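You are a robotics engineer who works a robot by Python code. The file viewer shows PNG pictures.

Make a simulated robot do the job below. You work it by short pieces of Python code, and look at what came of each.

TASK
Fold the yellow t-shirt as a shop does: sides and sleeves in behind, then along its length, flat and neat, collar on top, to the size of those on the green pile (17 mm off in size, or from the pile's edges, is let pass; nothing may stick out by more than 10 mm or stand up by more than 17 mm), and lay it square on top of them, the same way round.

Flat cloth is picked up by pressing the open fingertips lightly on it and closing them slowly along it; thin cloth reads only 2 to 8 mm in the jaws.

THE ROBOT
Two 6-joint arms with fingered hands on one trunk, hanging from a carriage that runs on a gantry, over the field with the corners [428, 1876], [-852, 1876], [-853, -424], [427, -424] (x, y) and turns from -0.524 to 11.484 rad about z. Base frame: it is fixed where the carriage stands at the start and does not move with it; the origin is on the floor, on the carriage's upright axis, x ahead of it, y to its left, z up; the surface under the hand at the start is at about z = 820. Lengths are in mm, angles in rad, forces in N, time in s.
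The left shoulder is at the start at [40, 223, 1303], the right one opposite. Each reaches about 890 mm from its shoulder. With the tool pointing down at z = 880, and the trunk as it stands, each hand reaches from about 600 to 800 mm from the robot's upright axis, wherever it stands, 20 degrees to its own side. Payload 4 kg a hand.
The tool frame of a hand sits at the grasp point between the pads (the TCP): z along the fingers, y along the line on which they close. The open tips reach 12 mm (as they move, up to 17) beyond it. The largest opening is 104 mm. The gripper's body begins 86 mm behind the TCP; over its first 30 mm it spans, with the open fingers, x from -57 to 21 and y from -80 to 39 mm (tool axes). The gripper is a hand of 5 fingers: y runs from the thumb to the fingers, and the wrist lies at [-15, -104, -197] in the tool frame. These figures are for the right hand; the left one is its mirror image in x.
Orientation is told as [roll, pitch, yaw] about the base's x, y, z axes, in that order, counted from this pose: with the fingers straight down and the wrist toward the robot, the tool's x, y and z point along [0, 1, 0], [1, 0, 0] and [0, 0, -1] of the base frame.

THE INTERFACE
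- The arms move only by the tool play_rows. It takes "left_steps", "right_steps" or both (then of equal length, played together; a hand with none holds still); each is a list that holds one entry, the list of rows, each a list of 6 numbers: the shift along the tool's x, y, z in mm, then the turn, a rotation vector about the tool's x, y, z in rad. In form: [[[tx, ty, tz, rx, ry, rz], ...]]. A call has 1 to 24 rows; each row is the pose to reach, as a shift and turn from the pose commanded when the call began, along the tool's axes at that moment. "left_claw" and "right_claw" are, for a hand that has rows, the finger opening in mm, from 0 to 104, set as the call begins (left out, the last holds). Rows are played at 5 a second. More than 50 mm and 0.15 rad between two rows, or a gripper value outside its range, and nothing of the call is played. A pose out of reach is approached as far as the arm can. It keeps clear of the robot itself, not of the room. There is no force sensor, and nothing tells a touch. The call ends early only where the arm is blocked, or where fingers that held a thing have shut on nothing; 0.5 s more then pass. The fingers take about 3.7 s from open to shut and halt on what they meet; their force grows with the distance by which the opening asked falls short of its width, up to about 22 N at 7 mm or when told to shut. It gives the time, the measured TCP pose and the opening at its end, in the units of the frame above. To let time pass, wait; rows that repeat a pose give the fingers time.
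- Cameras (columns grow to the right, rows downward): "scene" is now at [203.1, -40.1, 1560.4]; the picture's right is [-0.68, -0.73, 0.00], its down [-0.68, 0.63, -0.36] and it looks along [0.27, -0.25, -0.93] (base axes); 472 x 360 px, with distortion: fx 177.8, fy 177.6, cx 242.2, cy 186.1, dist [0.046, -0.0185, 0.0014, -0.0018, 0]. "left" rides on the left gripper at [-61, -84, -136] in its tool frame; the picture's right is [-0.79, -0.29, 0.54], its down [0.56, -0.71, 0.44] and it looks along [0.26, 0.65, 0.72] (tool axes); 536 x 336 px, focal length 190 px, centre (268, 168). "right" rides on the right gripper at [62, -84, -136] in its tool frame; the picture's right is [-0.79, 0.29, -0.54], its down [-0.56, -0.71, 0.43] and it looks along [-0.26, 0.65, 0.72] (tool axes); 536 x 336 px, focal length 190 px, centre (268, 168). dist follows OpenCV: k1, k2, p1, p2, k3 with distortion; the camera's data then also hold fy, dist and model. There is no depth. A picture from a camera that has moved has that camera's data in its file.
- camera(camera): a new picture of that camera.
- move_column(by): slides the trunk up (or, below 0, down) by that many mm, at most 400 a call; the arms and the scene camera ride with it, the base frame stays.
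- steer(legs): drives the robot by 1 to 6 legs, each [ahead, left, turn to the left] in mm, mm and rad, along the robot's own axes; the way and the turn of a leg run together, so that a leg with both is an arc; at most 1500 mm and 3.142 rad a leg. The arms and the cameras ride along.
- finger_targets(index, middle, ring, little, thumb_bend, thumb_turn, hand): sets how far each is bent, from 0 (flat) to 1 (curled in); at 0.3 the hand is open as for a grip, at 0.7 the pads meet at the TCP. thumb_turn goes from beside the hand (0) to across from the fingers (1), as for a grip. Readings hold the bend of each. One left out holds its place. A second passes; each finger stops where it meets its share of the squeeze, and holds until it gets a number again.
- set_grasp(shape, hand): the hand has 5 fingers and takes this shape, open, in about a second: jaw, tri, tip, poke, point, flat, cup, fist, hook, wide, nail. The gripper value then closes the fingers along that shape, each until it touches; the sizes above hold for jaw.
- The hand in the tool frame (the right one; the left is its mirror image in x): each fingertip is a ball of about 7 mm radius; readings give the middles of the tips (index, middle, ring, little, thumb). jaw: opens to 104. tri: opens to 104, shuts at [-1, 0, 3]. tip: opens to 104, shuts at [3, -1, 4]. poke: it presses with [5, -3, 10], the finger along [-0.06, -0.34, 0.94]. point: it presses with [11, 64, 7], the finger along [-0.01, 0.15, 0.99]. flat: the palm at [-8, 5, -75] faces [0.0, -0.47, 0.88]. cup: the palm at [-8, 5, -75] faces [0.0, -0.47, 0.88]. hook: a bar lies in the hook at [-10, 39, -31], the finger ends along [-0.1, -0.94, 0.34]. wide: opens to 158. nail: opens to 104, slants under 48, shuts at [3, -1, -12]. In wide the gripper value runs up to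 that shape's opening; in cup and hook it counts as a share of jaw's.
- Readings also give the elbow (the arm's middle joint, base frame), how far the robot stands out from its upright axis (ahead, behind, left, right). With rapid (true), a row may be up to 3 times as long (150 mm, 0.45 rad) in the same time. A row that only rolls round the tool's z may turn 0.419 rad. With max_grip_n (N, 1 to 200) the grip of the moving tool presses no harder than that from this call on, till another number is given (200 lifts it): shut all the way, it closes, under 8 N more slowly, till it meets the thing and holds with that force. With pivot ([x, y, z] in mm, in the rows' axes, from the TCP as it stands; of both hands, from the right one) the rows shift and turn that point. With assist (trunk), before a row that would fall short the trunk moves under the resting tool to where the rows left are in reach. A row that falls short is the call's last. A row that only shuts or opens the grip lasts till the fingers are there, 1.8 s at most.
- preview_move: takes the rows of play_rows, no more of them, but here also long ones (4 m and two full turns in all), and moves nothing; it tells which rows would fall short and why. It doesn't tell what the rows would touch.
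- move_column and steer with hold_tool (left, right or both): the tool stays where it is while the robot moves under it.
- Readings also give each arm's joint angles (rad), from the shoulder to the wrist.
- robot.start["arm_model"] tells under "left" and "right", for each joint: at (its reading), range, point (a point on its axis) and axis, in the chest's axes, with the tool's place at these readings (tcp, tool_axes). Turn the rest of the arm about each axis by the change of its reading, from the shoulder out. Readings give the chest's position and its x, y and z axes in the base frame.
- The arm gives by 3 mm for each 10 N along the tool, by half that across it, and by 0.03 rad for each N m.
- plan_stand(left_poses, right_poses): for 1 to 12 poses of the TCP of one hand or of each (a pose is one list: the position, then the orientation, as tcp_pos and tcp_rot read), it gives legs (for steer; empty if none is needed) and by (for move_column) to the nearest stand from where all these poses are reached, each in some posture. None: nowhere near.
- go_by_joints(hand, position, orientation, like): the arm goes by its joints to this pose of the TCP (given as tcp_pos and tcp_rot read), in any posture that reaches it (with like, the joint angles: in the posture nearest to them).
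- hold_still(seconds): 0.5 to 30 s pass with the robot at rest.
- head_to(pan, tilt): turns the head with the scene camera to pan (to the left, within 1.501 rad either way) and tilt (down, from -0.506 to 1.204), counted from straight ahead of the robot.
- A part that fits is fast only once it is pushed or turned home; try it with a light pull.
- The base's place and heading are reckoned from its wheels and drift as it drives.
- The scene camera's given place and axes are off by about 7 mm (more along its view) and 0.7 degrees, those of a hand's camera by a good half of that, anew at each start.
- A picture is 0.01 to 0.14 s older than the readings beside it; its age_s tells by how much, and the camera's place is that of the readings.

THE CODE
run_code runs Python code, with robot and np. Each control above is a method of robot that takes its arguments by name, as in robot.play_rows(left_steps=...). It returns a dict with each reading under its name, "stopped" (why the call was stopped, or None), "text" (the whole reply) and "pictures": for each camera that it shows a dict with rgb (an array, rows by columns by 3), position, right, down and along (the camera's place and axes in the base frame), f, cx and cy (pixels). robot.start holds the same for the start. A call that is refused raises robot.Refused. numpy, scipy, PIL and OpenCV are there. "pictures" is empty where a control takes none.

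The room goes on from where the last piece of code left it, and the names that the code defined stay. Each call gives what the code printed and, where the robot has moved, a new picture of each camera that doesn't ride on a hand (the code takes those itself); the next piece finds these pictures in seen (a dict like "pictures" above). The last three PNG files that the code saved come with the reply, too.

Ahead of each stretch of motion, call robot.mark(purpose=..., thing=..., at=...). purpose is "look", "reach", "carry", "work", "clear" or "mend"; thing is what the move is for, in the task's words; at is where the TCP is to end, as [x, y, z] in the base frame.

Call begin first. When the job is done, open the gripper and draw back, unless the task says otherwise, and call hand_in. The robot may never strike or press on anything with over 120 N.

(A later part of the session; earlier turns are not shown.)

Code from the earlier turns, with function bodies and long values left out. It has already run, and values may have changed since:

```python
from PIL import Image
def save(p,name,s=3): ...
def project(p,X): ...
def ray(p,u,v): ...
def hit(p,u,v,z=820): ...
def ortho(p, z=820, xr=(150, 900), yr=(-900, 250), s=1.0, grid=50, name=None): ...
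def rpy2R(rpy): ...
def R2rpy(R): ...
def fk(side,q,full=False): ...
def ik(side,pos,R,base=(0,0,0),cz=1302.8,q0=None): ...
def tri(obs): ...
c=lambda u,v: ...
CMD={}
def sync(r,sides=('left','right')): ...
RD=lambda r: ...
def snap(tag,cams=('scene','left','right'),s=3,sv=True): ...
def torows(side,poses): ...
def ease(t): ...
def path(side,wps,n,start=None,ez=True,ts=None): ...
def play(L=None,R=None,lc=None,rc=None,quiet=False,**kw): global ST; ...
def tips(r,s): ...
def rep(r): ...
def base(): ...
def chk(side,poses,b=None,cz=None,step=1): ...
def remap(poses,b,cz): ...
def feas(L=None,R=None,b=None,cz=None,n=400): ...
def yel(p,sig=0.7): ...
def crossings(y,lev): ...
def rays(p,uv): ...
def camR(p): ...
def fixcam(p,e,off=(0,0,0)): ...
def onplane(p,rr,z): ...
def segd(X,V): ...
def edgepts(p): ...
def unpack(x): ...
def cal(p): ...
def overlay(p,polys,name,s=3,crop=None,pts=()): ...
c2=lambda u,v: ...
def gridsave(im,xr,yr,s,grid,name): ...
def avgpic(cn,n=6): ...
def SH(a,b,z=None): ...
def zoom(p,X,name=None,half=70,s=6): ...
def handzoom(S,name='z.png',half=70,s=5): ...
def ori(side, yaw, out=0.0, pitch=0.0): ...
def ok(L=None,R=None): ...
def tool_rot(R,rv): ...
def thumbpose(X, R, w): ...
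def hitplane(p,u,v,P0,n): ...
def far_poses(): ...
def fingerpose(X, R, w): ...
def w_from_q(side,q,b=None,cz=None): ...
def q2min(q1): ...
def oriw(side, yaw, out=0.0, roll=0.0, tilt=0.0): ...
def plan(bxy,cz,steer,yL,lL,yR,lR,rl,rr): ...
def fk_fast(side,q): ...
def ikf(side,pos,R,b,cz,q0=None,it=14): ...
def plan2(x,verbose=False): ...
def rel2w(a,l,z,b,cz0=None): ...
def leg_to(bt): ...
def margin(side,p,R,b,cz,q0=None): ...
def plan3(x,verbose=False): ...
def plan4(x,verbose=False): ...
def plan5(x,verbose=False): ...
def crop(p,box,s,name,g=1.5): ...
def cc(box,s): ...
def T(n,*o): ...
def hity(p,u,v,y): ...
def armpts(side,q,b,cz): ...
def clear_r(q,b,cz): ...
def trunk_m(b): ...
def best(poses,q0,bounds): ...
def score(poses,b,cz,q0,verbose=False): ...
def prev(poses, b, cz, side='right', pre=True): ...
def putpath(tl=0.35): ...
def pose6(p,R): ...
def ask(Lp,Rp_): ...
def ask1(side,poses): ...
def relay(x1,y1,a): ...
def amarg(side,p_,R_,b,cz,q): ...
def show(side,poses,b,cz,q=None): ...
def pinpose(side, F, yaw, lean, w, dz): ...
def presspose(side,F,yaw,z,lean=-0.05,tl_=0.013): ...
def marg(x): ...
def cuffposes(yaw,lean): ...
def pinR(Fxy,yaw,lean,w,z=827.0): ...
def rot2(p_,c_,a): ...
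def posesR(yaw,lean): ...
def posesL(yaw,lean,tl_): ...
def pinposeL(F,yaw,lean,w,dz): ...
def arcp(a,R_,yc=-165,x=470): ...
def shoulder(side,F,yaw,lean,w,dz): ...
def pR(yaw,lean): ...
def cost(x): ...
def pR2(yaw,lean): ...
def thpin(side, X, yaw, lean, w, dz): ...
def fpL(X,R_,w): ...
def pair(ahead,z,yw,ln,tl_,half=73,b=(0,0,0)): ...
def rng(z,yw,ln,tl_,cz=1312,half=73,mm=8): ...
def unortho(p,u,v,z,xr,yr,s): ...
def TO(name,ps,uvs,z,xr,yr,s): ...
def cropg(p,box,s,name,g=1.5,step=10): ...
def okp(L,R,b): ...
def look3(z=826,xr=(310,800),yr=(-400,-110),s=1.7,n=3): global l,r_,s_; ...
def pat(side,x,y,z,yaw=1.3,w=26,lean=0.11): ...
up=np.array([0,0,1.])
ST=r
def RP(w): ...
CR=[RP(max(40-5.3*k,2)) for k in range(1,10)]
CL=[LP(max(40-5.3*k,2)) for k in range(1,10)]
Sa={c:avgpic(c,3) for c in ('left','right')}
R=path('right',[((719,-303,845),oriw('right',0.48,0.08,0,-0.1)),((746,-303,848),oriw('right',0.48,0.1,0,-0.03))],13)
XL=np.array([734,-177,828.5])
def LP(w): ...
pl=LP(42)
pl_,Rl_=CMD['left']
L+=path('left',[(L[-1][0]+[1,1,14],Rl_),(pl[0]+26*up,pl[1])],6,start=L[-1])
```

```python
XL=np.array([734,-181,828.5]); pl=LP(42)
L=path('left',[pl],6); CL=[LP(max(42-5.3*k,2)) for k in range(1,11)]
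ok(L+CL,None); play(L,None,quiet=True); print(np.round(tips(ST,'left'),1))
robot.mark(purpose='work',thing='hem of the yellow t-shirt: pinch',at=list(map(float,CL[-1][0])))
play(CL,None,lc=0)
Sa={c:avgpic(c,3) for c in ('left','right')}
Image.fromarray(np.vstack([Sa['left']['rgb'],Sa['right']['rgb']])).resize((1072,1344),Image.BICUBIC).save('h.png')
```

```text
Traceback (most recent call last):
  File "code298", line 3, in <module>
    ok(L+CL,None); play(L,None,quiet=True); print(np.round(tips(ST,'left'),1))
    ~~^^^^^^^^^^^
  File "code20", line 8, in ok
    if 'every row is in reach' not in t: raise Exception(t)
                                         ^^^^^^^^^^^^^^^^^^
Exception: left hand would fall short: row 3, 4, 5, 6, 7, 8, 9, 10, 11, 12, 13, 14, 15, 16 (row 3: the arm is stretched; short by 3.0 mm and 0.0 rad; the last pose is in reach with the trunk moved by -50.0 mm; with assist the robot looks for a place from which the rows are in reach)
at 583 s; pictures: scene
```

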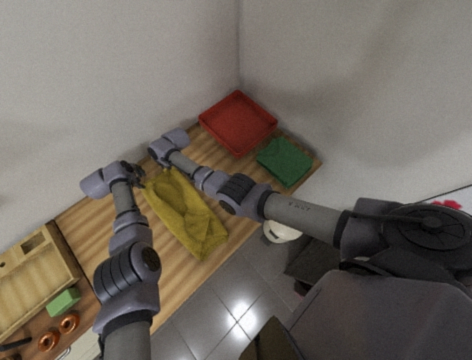

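```python
r=robot.steer(legs=[[28,0,0]],hold_tool='both'); ST=r; sync(r); print(base())
L=path('left',[pl],6); CL=[LP(max(42-5.3*k,2)) for k in range(1,11)]
ok(L+CL,None); play(L,None,quiet=True); print(np.round(tips(ST,'left'),1))
robot.mark(purpose='work',thing='hem of the yellow t-shirt: pinch',at=list(map(float,CL[-1][0])))
play(CL,None,lc=0)
Sa={c:avgpic(c,3) for c in ('left','right')}
Image.fromarray(np.vstack([Sa['left']['rgb'],Sa['right']['rgb']])).resize((1072,1344),Image.BICUBIC).save('h.png')
```

```text
(80.0, -238.6, 0.003)
[[ 783.1 -212.8  828.1]
 [ 788.8 -195.   828.3]
 [ 798.9 -179.2  828. ]
 [ 809.7 -161.1  839.7]
 [ 733.9 -180.4  831.1]]
t 588.0 stopped None chest [79.7, -241.5, 1312.2]
  left [743.9, -185.0, 833.3] [-0.068, 0.173, -0.449] err [ 1.8 -0.3  3.4] w 0.0 bend [0.68, 0.7, 0.72, 0.72, 0.7, 1.0]
     tips [[-5.6, 3.9, 3.9], [10.3, 3.6, 5.1], [26.6, -0.5, 1.4], [43.1, 0.6, -13.8], [0.4, -11.5, 4.5]]
  right [746.5, -302.3, 847.9] [0.105, 0.028, 0.482] err [1.  0.2 0.5] w 0.0 bend [0.68, 0.7, 0.72, 0.72, 0.71, 1.0]
     tips [[6.2, 5.2, 5.2], [-9.8, 5.4, 3.5], [-25.9, 0.4, 0.3], [-42.8, 0.7, -13.5], [-0.6, -7.7, 2.7]]
at 589 s; pictures: scene, h.png
```

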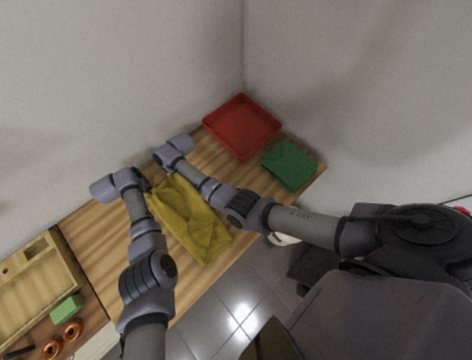

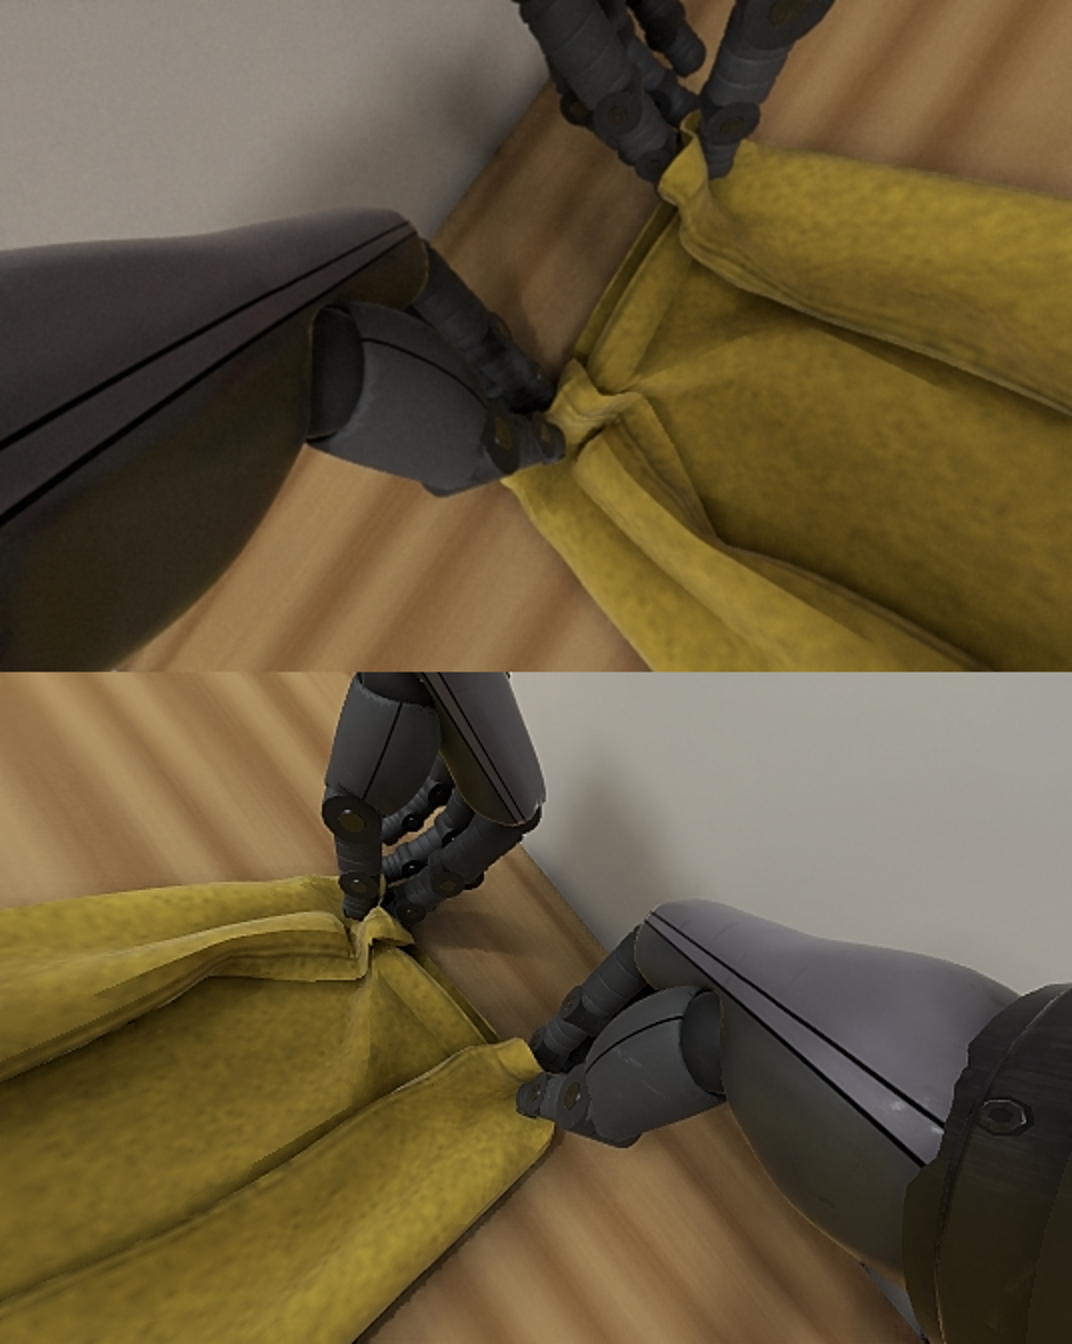

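```python
b=base()
for (z,tl_,ln) in [(992,0.15,0.12),(992,0.3,0.1),(845,0.15,0.12),(845,0.3,0.1),(845,0.4,0.05)]:
    good=[]
    for a in range(620,841,20):
        l_,rr=pair(a,z,0.45,ln,tl_,60,b)
        if 'every row is in reach' in feas([l_],[rr]): good.append(a)
    print(z,tl_,ln,good)
```

```text
992 0.15 0.12 [660, 680, 700, 720, 740, 760, 780]
992 0.3 0.1 [680, 700, 720, 740, 760, 780, 800]
845 0.15 0.12 [660, 680, 700, 720]
845 0.3 0.1 [660, 680, 700, 720, 740]
845 0.4 0.05 [680, 700, 720, 740, 760]
at 589 s; pictures: scene
```

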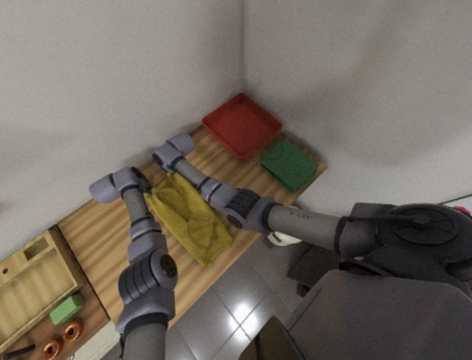

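```python
robot.mark(purpose='work',thing='yellow t-shirt: fold along its length',at=[765,-183,990])
L=path('left',[((745,-184,850),oriw('left',-0.45,0.08,0,-0.08)),((752,-183,905),oriw('left',-0.45,0.1,0,0.04))],8)
R=path('right',[((747,-303,856),oriw('right',0.47,0.1,0,-0.03)),((754,-303,907),oriw('right',0.45,0.1,0,0.04))],8)
ok(L,R); play(L,R)
S73=look3(z=826,xr=(300,800),yr=(-370,-100),s=1.7)
```

```text
t 591.1 stopped None chest [79.4, -241.5, 1312.2]
  left [752.9, -182.7, 905.7] [-0.101, -0.04, -0.447] err [0.9 0.3 0.7] w 0.0 bend [0.69, 0.7, 0.72, 0.72, 0.7, 1.0]
     tips [[-5.8, 2.8, 3.6], [10.3, 3.6, 5.1], [25.9, 0.5, 0.6], [43.1, 0.6, -13.8], [1.4, -10.8, 4.0]]
  right [754.4, -303.0, 907.0] [0.103, -0.042, 0.449] err [0.4 0.  0. ] w 0.0 bend [0.68, 0.7, 0.72, 0.72, 0.71, 1.0]
     tips [[6.2, 5.2, 5.2], [-9.7, 5.3, 5.6], [-25.9, 0.4, 0.3], [-42.8, 0.7, -13.5], [-0.6, -7.7, 2.7]]
cams [ 660. -186. 1031.] [ 648. -299. 1046.] [ 275. -288. 1563.]
at 591 s; pictures: scene, _t.png, o.png, h.png
```

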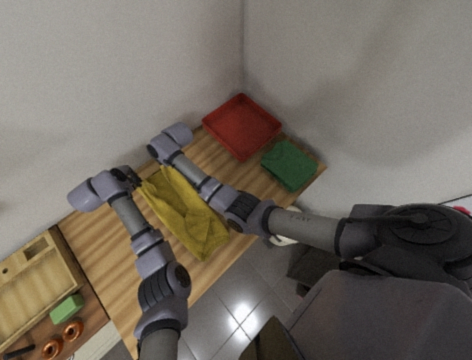

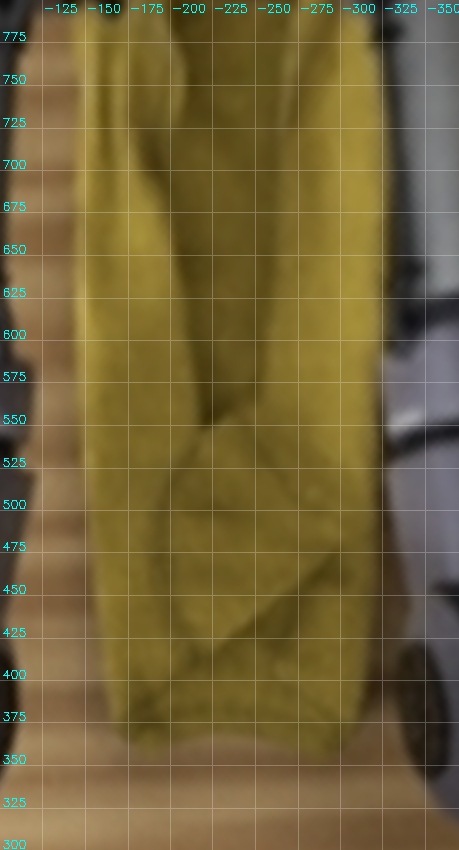

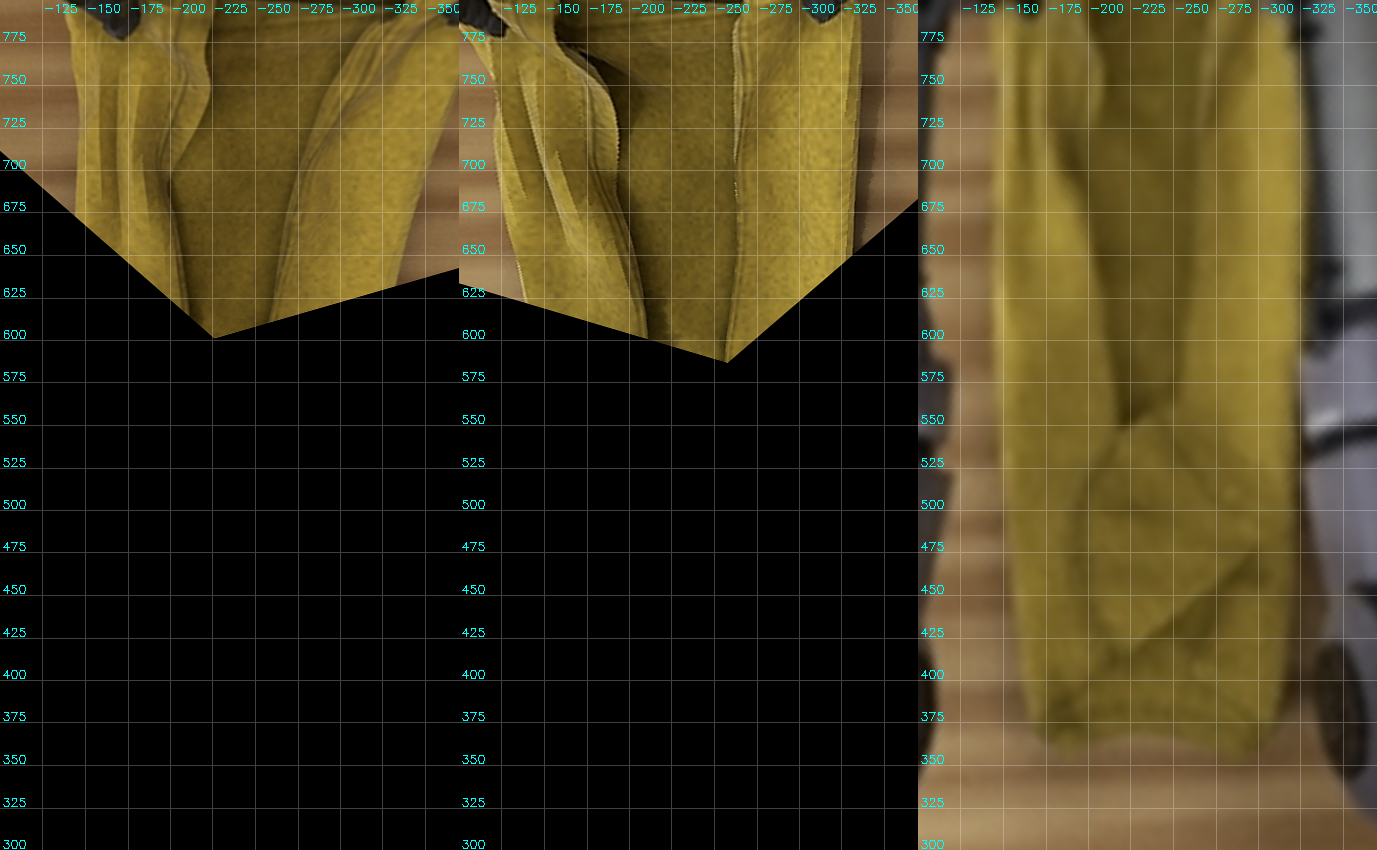

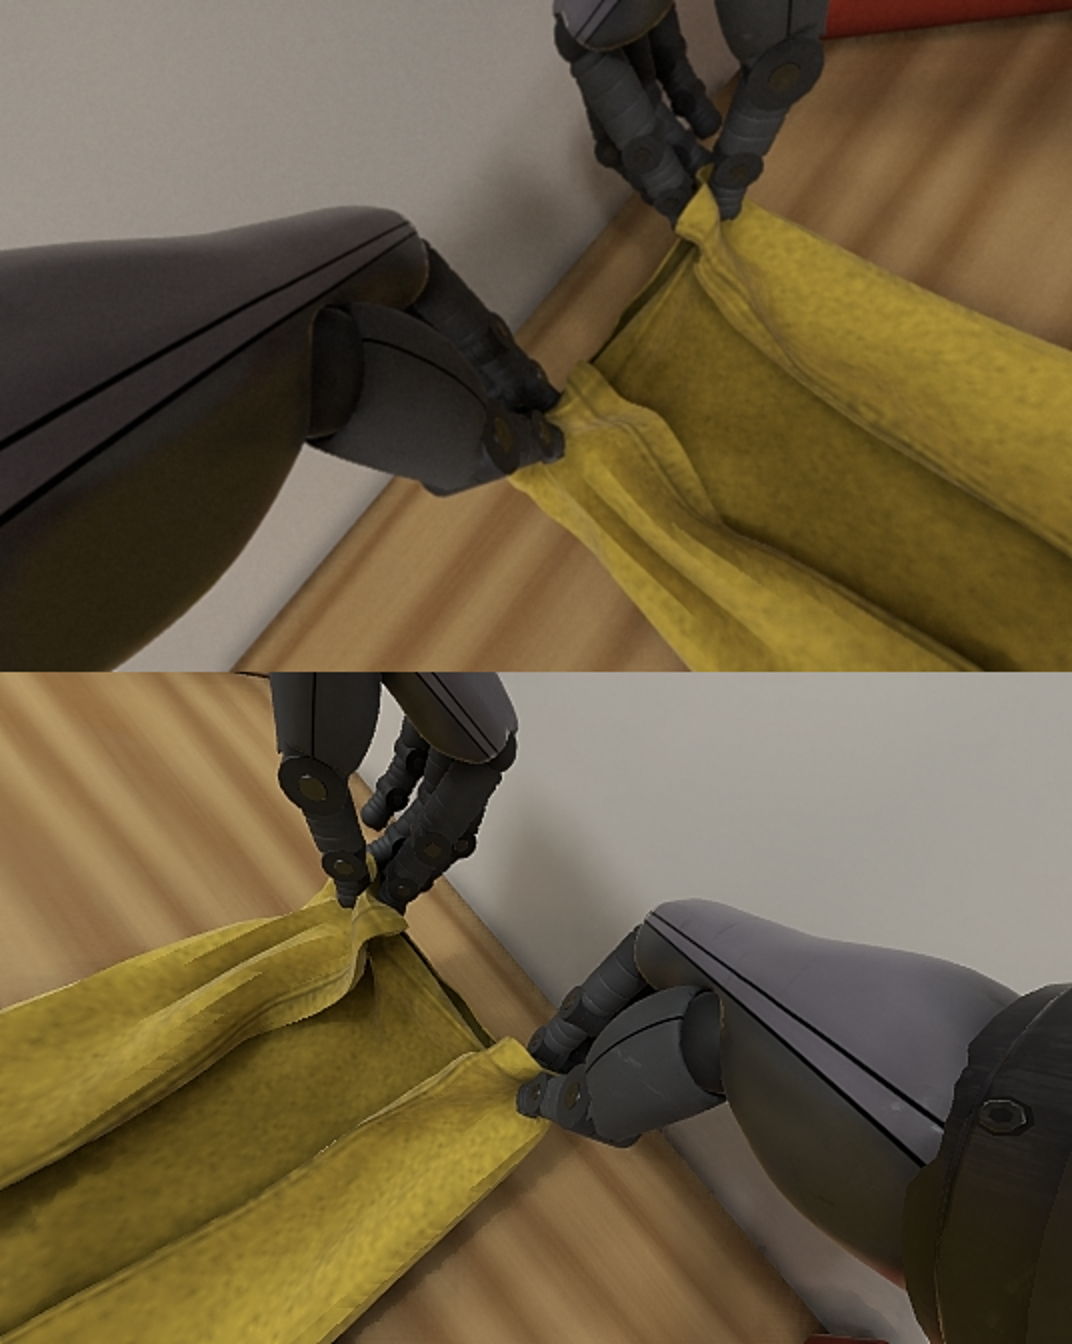

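```python
L=path('left',[((765,-178,985),oriw('left',-0.45,0.1,0,0.2))],9)
R=path('right',[((767,-298,985),oriw('right',0.45,0.1,0,0.2))],9)
ok(L,R); print(okp([L[-1]],[R[-1]],(-5,-238,0))); play(L,R,quiet=True)
r=robot.steer(legs=[[-84,0,0]],hold_tool='both'); ST=r; sync(r); rep(r); print(base())
S74=look3(z=826,xr=(350,820),yr=(-370,-100),s=1.7)
```

```text
OK
t 596.0 stopped None chest [-3.5, -241.5, 1312.2]
  left [767.7, -177.5, 985.9] [-0.101, -0.197, -0.449] err [0. 0. 0.] w 0.0 bend [0.69, 0.7, 0.72, 0.72, 0.7, 1.0]
     tips [[-6.2, 4.2, 3.7], [10.3, 3.6, 5.1], [25.9, 0.5, 0.6], [43.1, 0.6, -13.8], [1.4, -10.8, 4.0]]
  right [768.2, -298.1, 985.3] [0.1, -0.197, 0.449] err [0. 0. 0.] w 0.0 bend [0.68, 0.7, 0.72, 0.72, 0.71, 1.0]
     tips [[6.2, 5.2, 5.2], [-9.7, 5.3, 5.6], [-25.9, 0.4, 0.3], [-42.8, 0.7, -13.5], [-0.5, -6.7, 2.4]]
(1.6, -241.9, 0.001)
cams [ 658. -173. 1097.] [ 643. -303. 1108.] [ 192. -288. 1563.]
at 596 s; pictures: scene, _t.png, o.png, h.png
```

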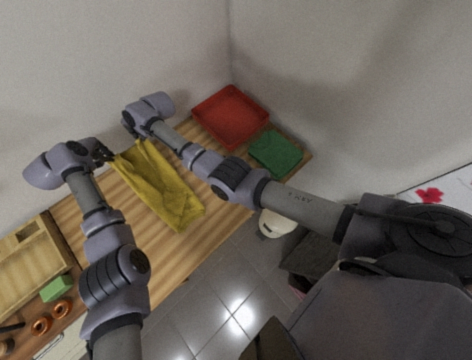

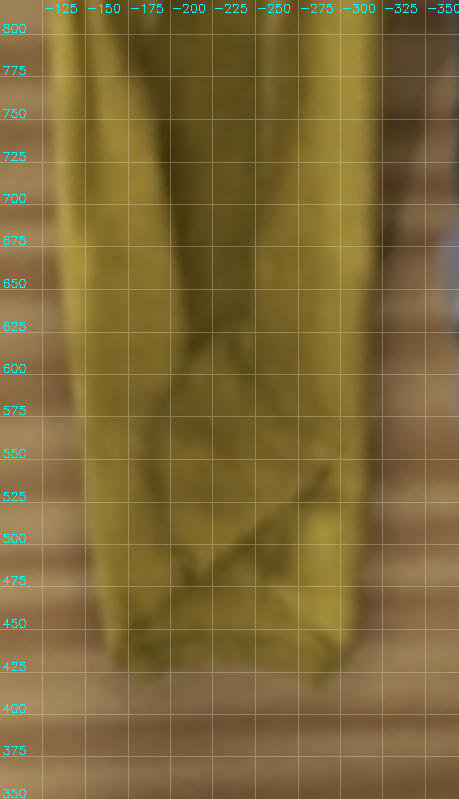

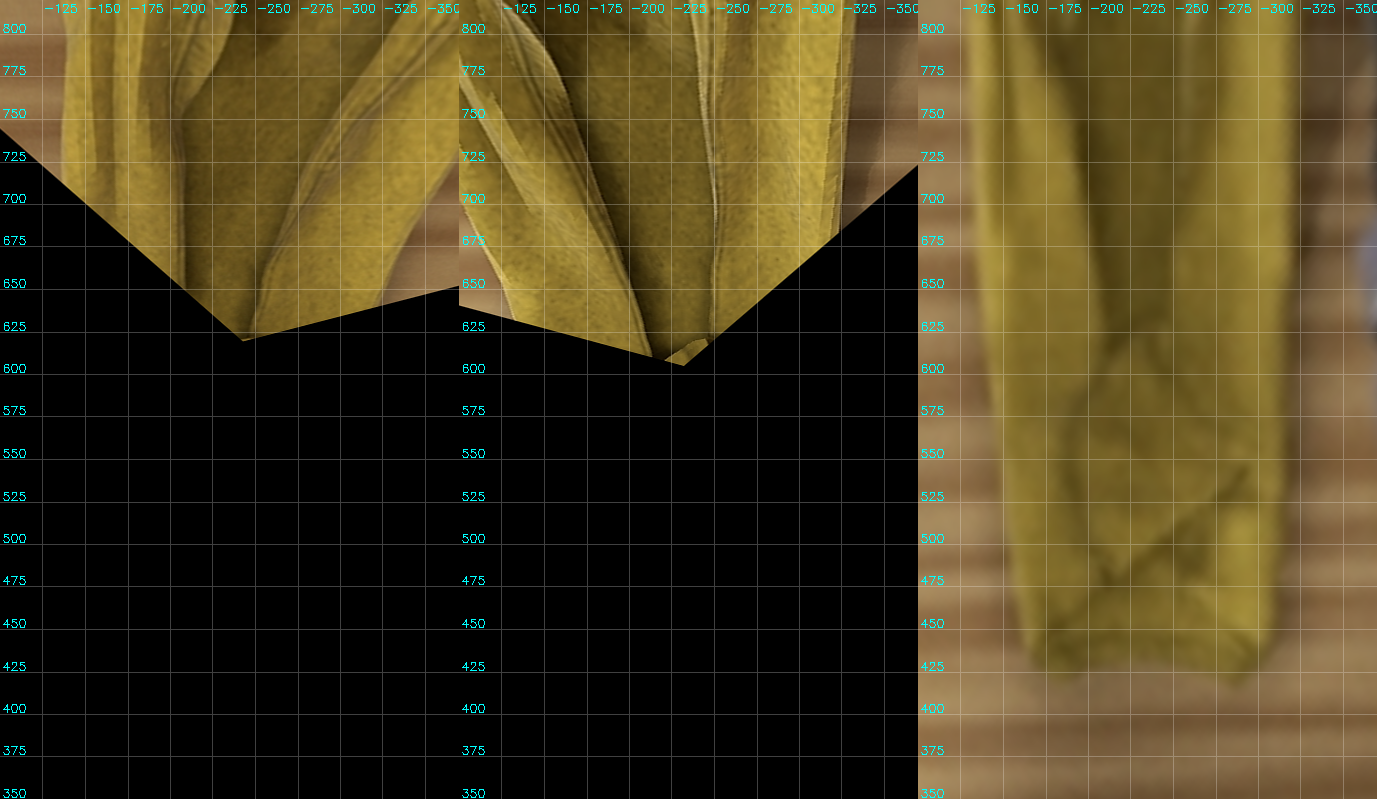

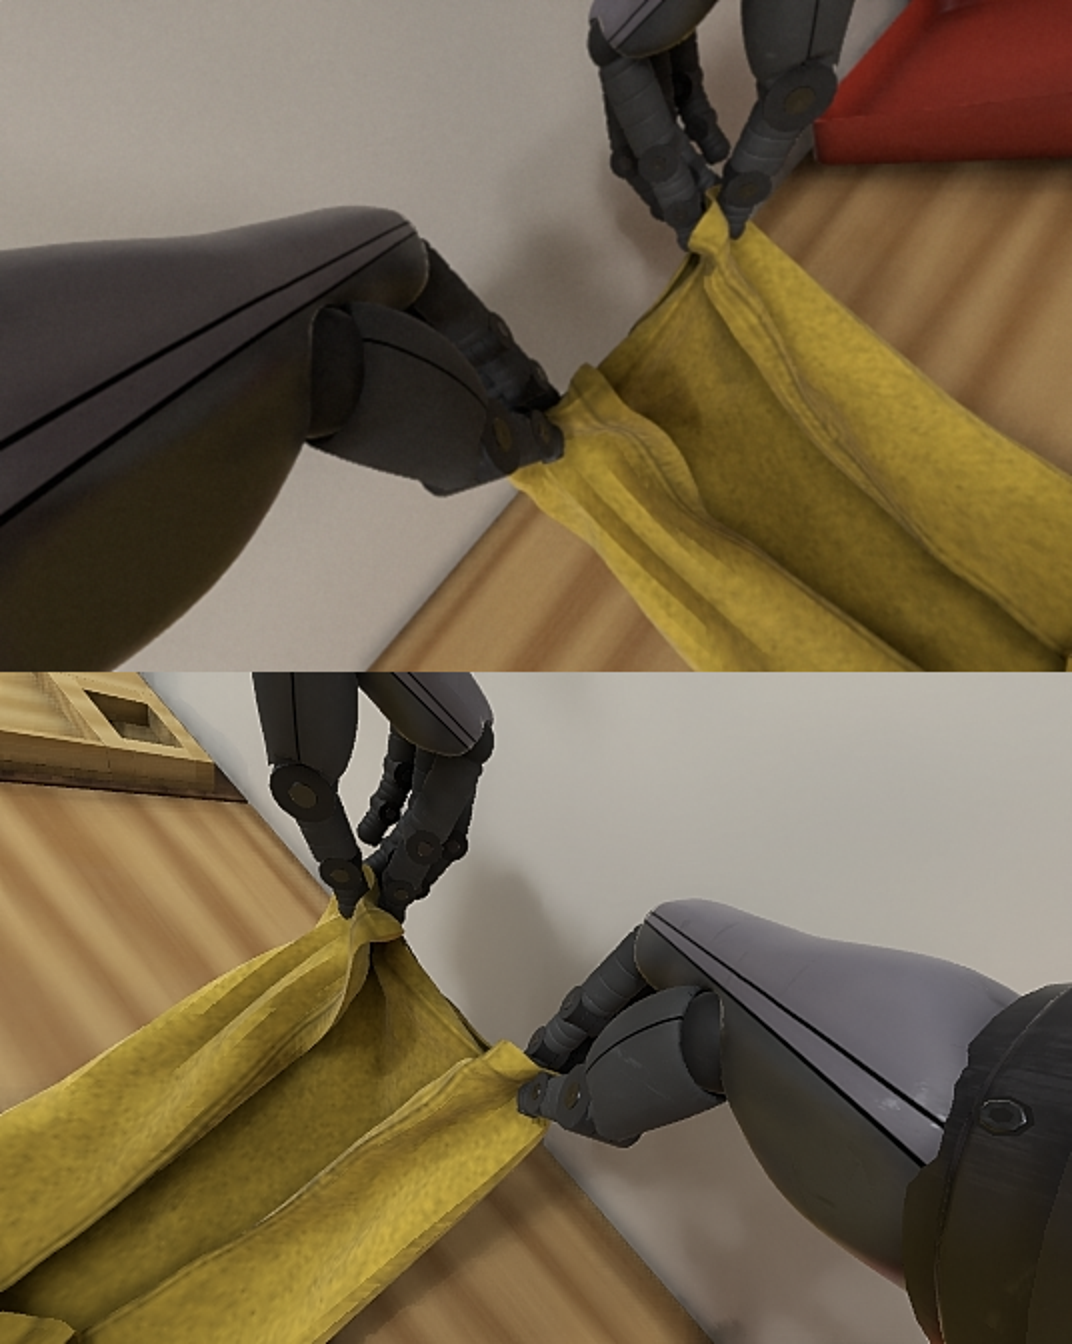

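```python
robot.mark(purpose='work',thing='yellow t-shirt: fold along its length',at=[588,-176,985])
r=robot.steer(legs=[[-180,2,0]]); ST=r; sync(r); rep(r); print(base())
S75=look3(z=830,xr=(380,720),yr=(-370,-100),s=1.9)
```

```text
t 597.9 stopped None chest [-182.5, -239.8, 1312.2]
  left [588.5, -175.9, 985.5] [-0.101, -0.197, -0.449] err [0. 0. 0.] w 0.0 bend [0.69, 0.7, 0.72, 0.72, 0.7, 1.0]
     tips [[-6.2, 4.2, 3.7], [10.3, 3.6, 5.1], [25.9, 0.5, 0.6], [43.1, 0.6, -13.8], [1.4, -10.8, 4.0]]
  right [588.9, -296.1, 984.9] [0.099, -0.195, 0.449] err [0. 0. 0.] w 0.0 bend [0.68, 0.7, 0.72, 0.72, 0.71, 1.0]
     tips [[6.2, 5.2, 5.2], [-9.7, 5.3, 5.6], [-25.9, 0.4, 0.3], [-42.8, 0.7, -13.5], [-0.5, -6.7, 2.4]]
(-184.4, -237.0, -0.002)
cams [ 479. -171. 1097.] [ 464. -301. 1108.] [  12. -287. 1563.]
at 598 s; pictures: scene, _t.png, o.png, h.png
```

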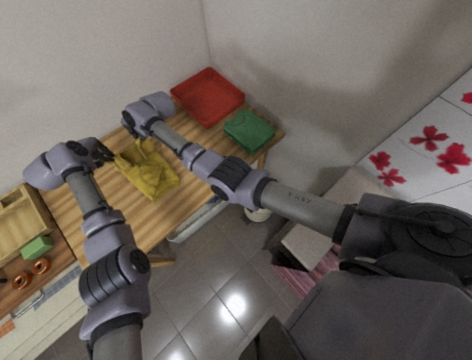

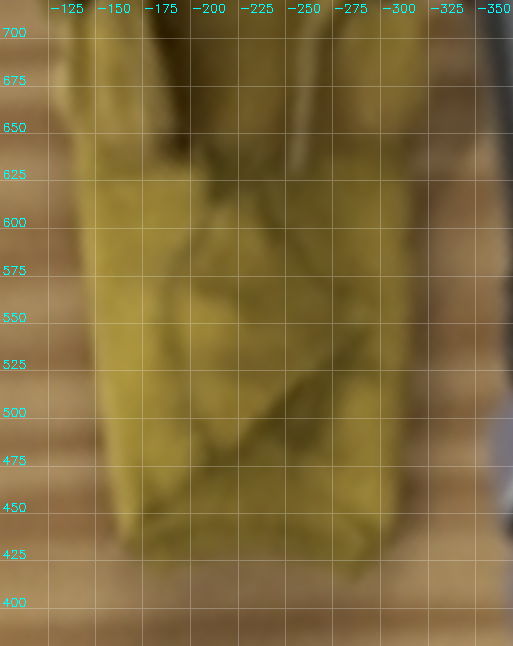

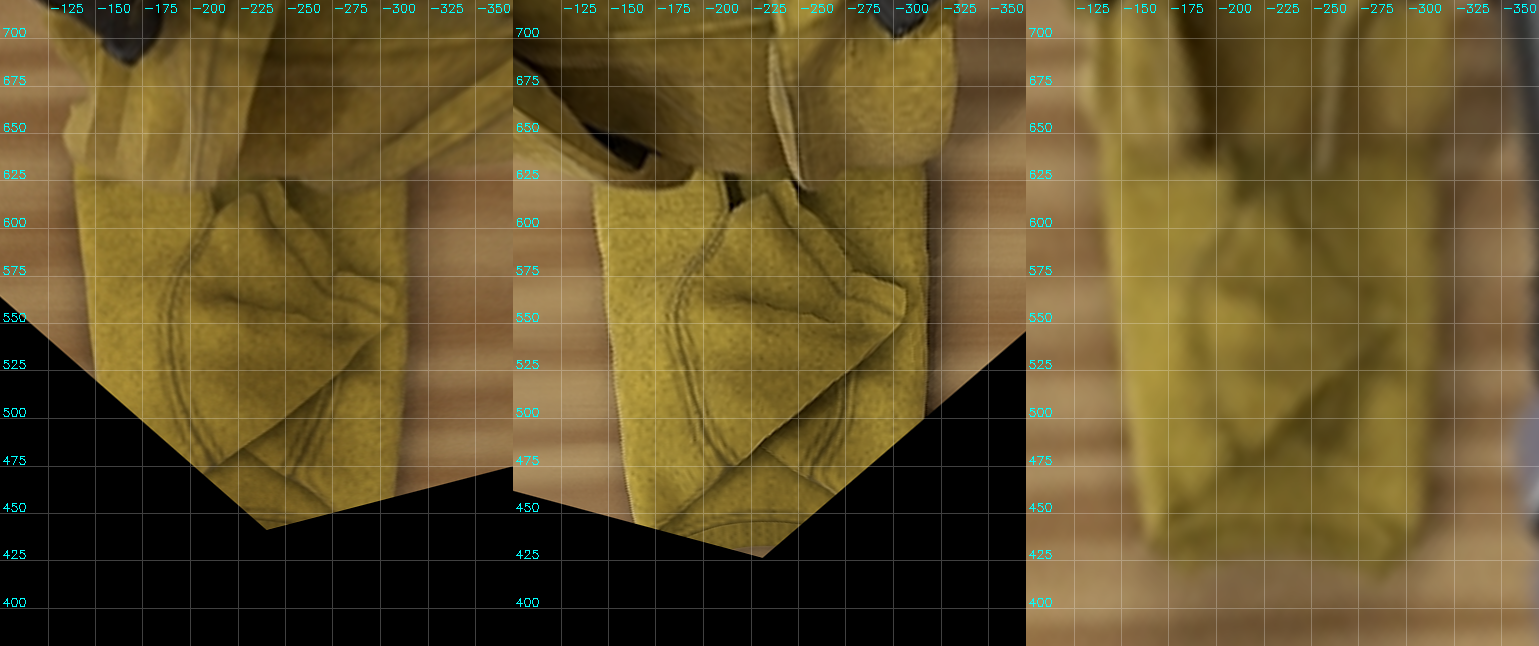

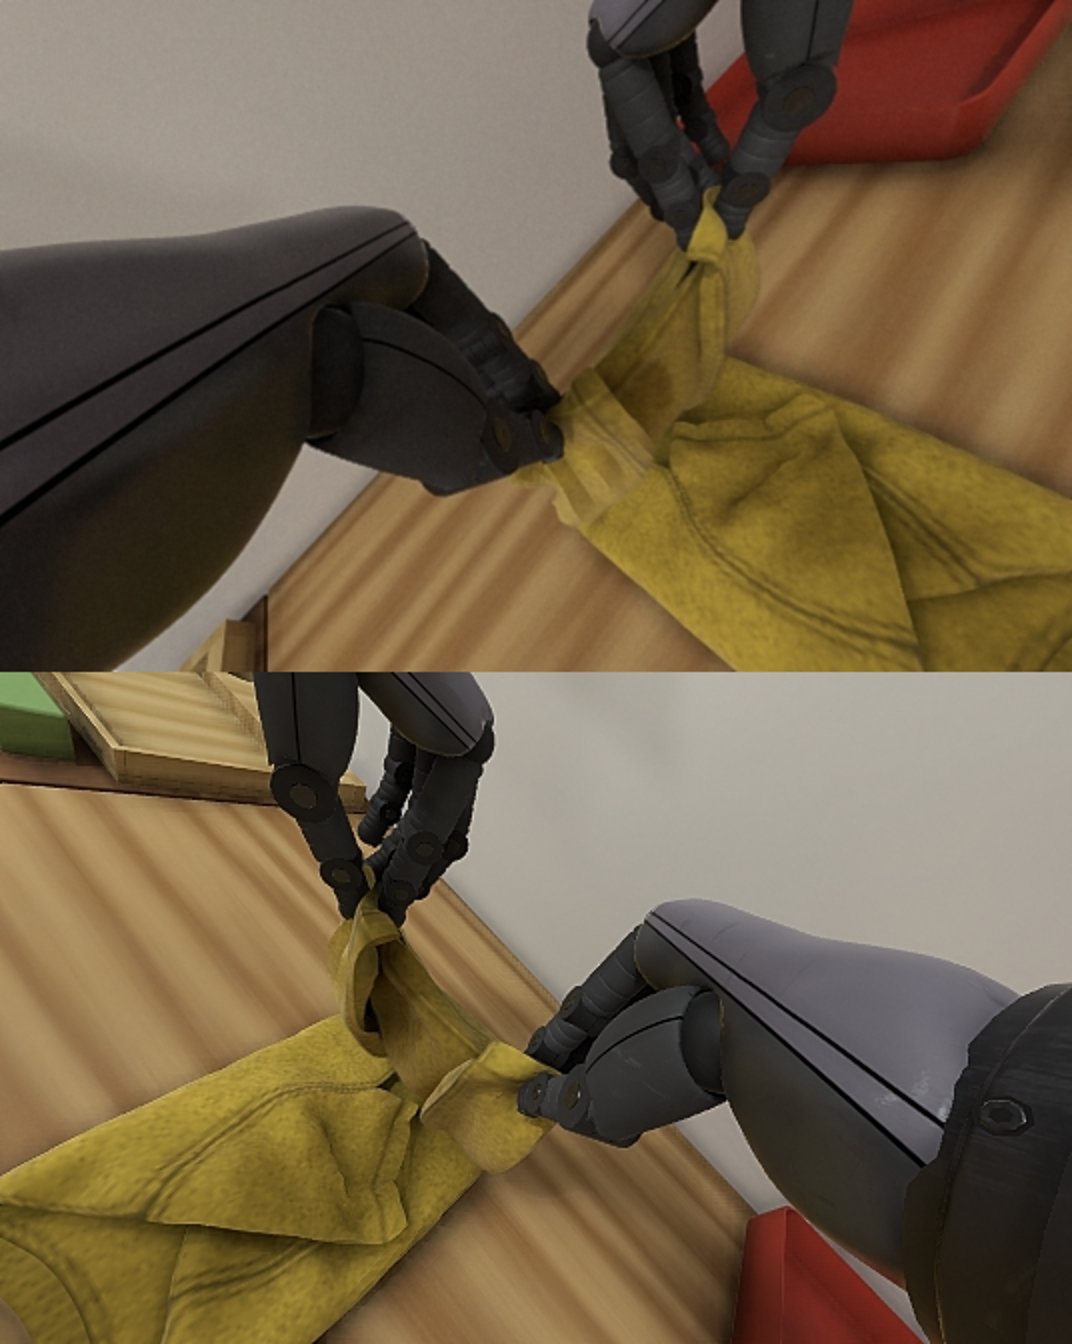

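```python
L=path('left',[((543,-174,950),oriw('left',-0.45,0.1,0,0.25)),((502,-173,897),oriw('left',-0.45,0.1,0,0.29)),((483,-173,866),oriw('left',-0.45,0.1,0,0.3))],13)
R=path('right',[((544,-294,950),oriw('right',0.45,0.1,0,0.25)),((503,-293,897),oriw('right',0.45,0.1,0,0.29)),((484,-293,866),oriw('right',0.45,0.1,0,0.3))],13)
print(feas(L,R))
```

```text
every row is in reach
at 598 s; pictures: scene
```

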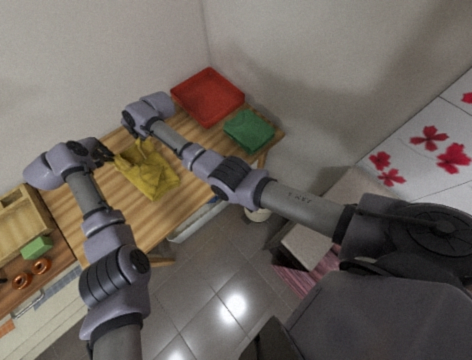

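```python
robot.mark(purpose='work',thing='yellow t-shirt: fold along its length',at=[483,-173,866])
play(L,R)
S76=look3(z=836,xr=(380,720),yr=(-370,-100),s=1.9)
```

```text
t 601.6 stopped None chest [-182.7, -239.8, 1312.2]
  left [483.0, -173.1, 866.7] [-0.101, -0.304, -0.448] err [ 0.  -0.1  0.7] w 0.0 bend [0.68, 0.7, 0.72, 0.72, 0.7, 1.0]
     tips [[-6.2, 4.2, 3.7], [10.3, 3.6, 5.1], [25.9, 0.5, 0.6], [43.1, 0.6, -13.8], [1.4, -10.8, 4.0]]
  right [485.0, -292.4, 868.0] [0.1, -0.304, 0.447] err [1.  0.6 2. ] w 0.0 bend [0.68, 0.7, 0.72, 0.72, 0.71, 1.0]
     tips [[6.2, 5.2, 5.2], [-9.7, 5.3, 5.6], [-25.9, 0.4, 0.3], [-42.8, 0.7, -13.5], [-0.5, -6.7, 2.4]]
cams [ 363. -163.  966.] [ 349. -303.  978.] [  12. -287. 1563.]
at 602 s; pictures: scene, _t.png, o.png, h.png
```

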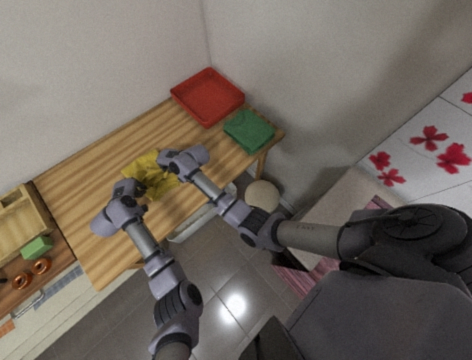

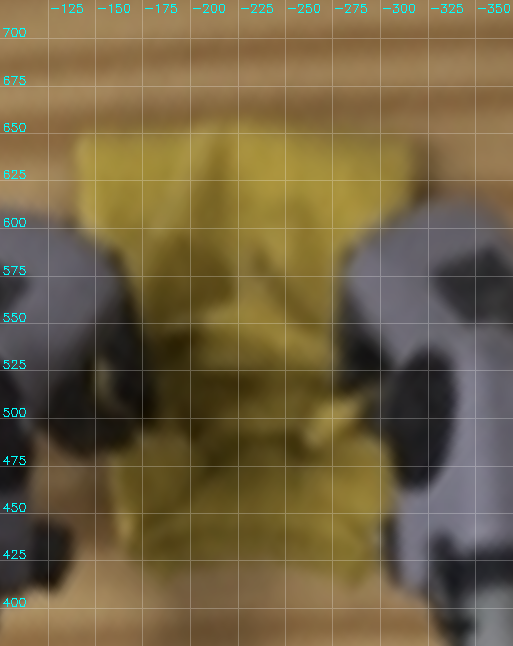

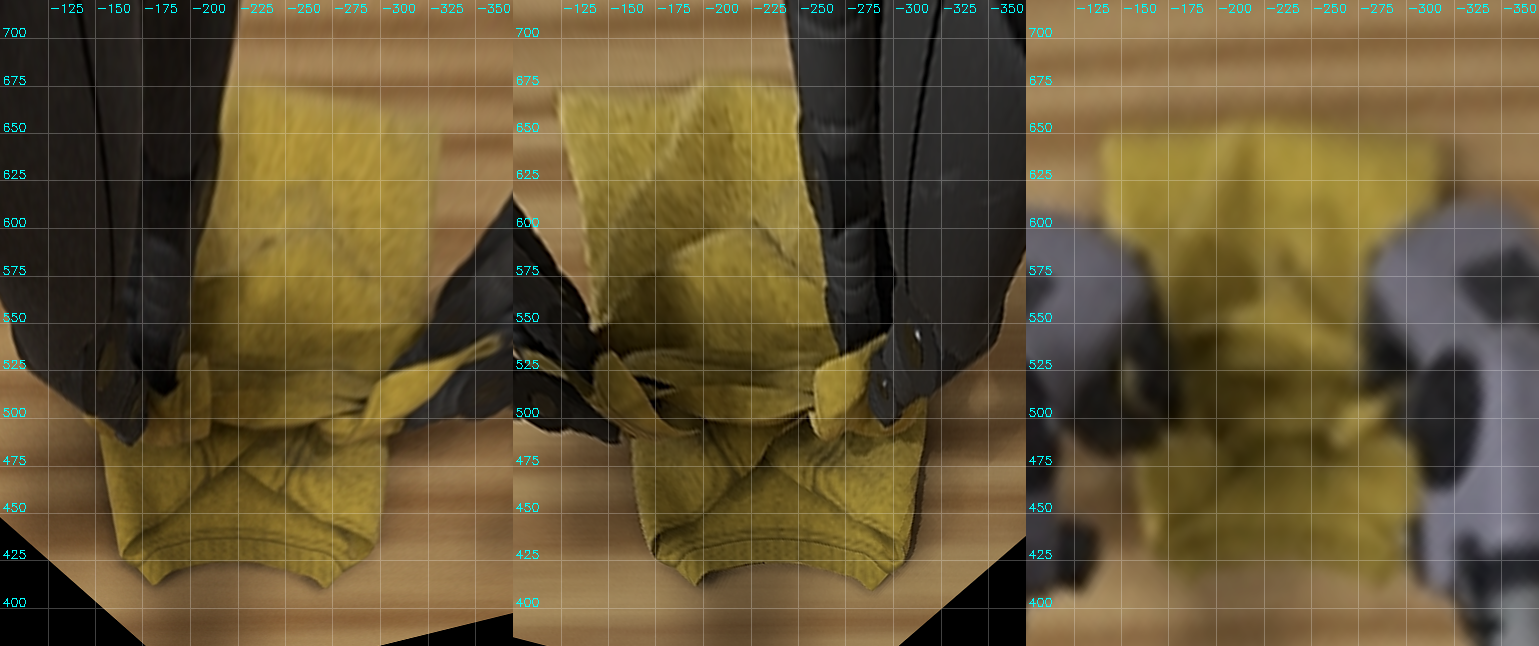

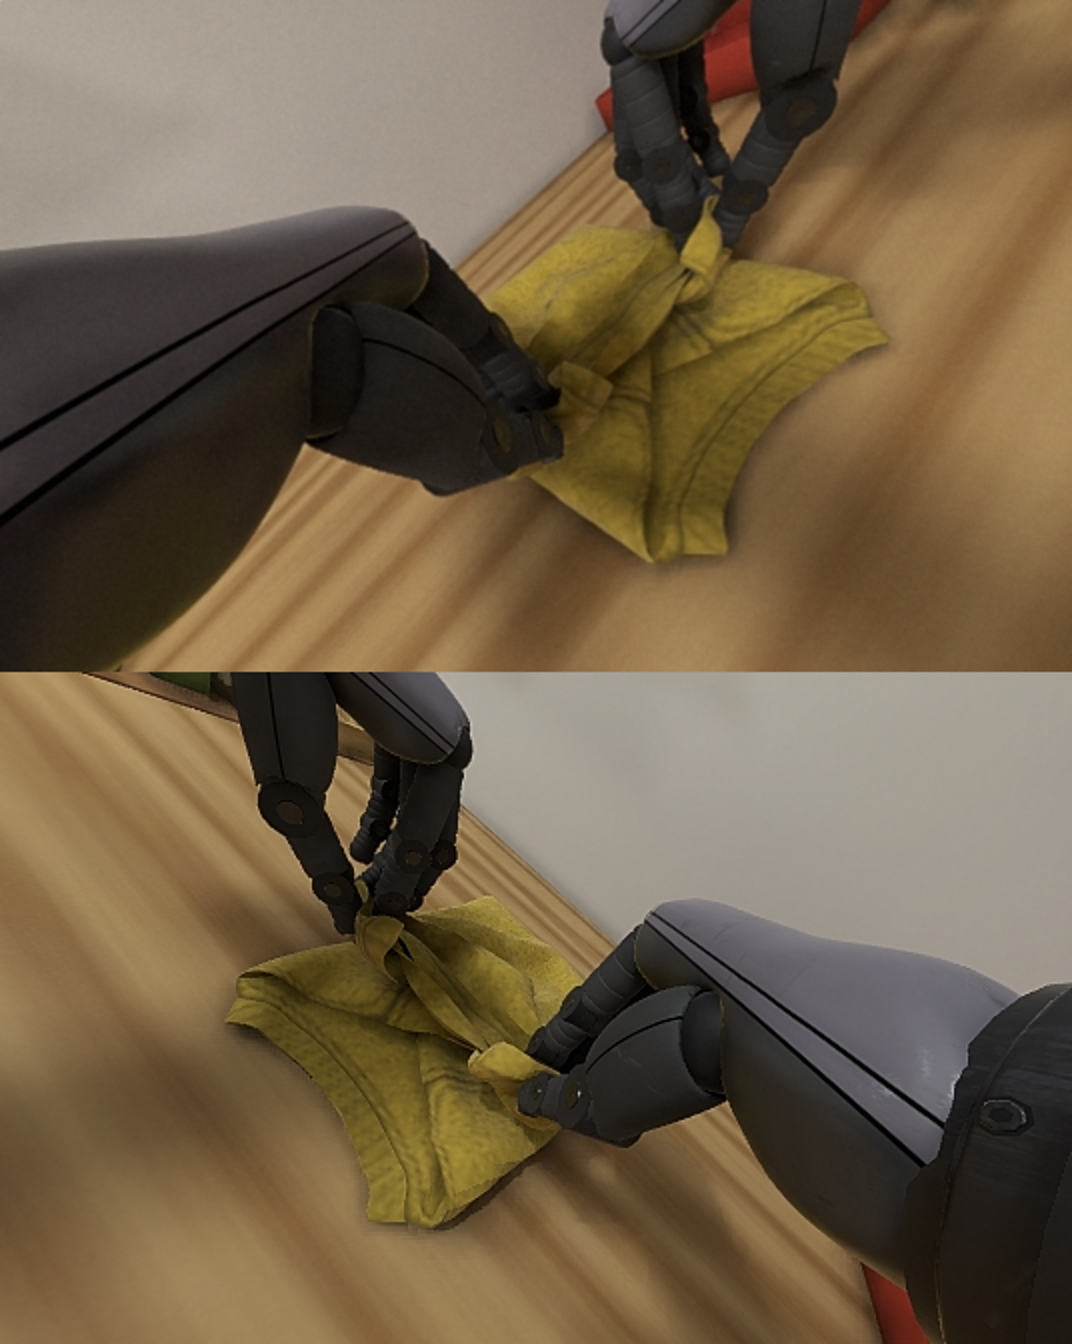

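```python
r=robot.steer(legs=[[-45,3,0]],hold_tool='both'); ST=r; sync(r); print(base())
L=path('left',[((470,-173,853),oriw('left',-0.45,0.1,0,0.25))],6)
R=path('right',[((469,-293,853),oriw('right',0.45,0.1,0,0.25))],6)
ok(L,R); play(L,R)
S77=look3(z=836,xr=(380,720),yr=(-370,-100),s=1.9)
```

```text
(-228.5, -237.5, -0.001)
t 605.3 stopped None chest [-226.7, -237.1, 1312.2]
  left [470.3, -173.3, 853.2] [-0.103, -0.251, -0.447] err [ 0.3 -0.3  0.2] w 0.0 bend [0.69, 0.7, 0.72, 0.72, 0.7, 1.0]
     tips [[-6.2, 4.2, 3.7], [10.3, 3.6, 5.1], [25.9, 0.5, 0.6], [43.1, 0.6, -13.8], [1.4, -10.8, 4.0]]
  right [469.0, -292.5, 852.9] [0.101, -0.253, 0.447] err [ 0.   0.5 -0.1] w 0.0 bend [0.68, 0.7, 0.72, 0.72, 0.71, 1.0]
     tips [[6.2, 5.2, 5.2], [-9.7, 5.3, 5.6], [-25.9, 0.4, 0.3], [-42.8, 0.7, -13.5], [-0.5, -6.7, 2.4]]
cams [ 355. -166.  959.] [ 338. -300.  969.] [ -31. -284. 1563.]
at 606 s; pictures: scene, _t.png, o.png, h.png
```

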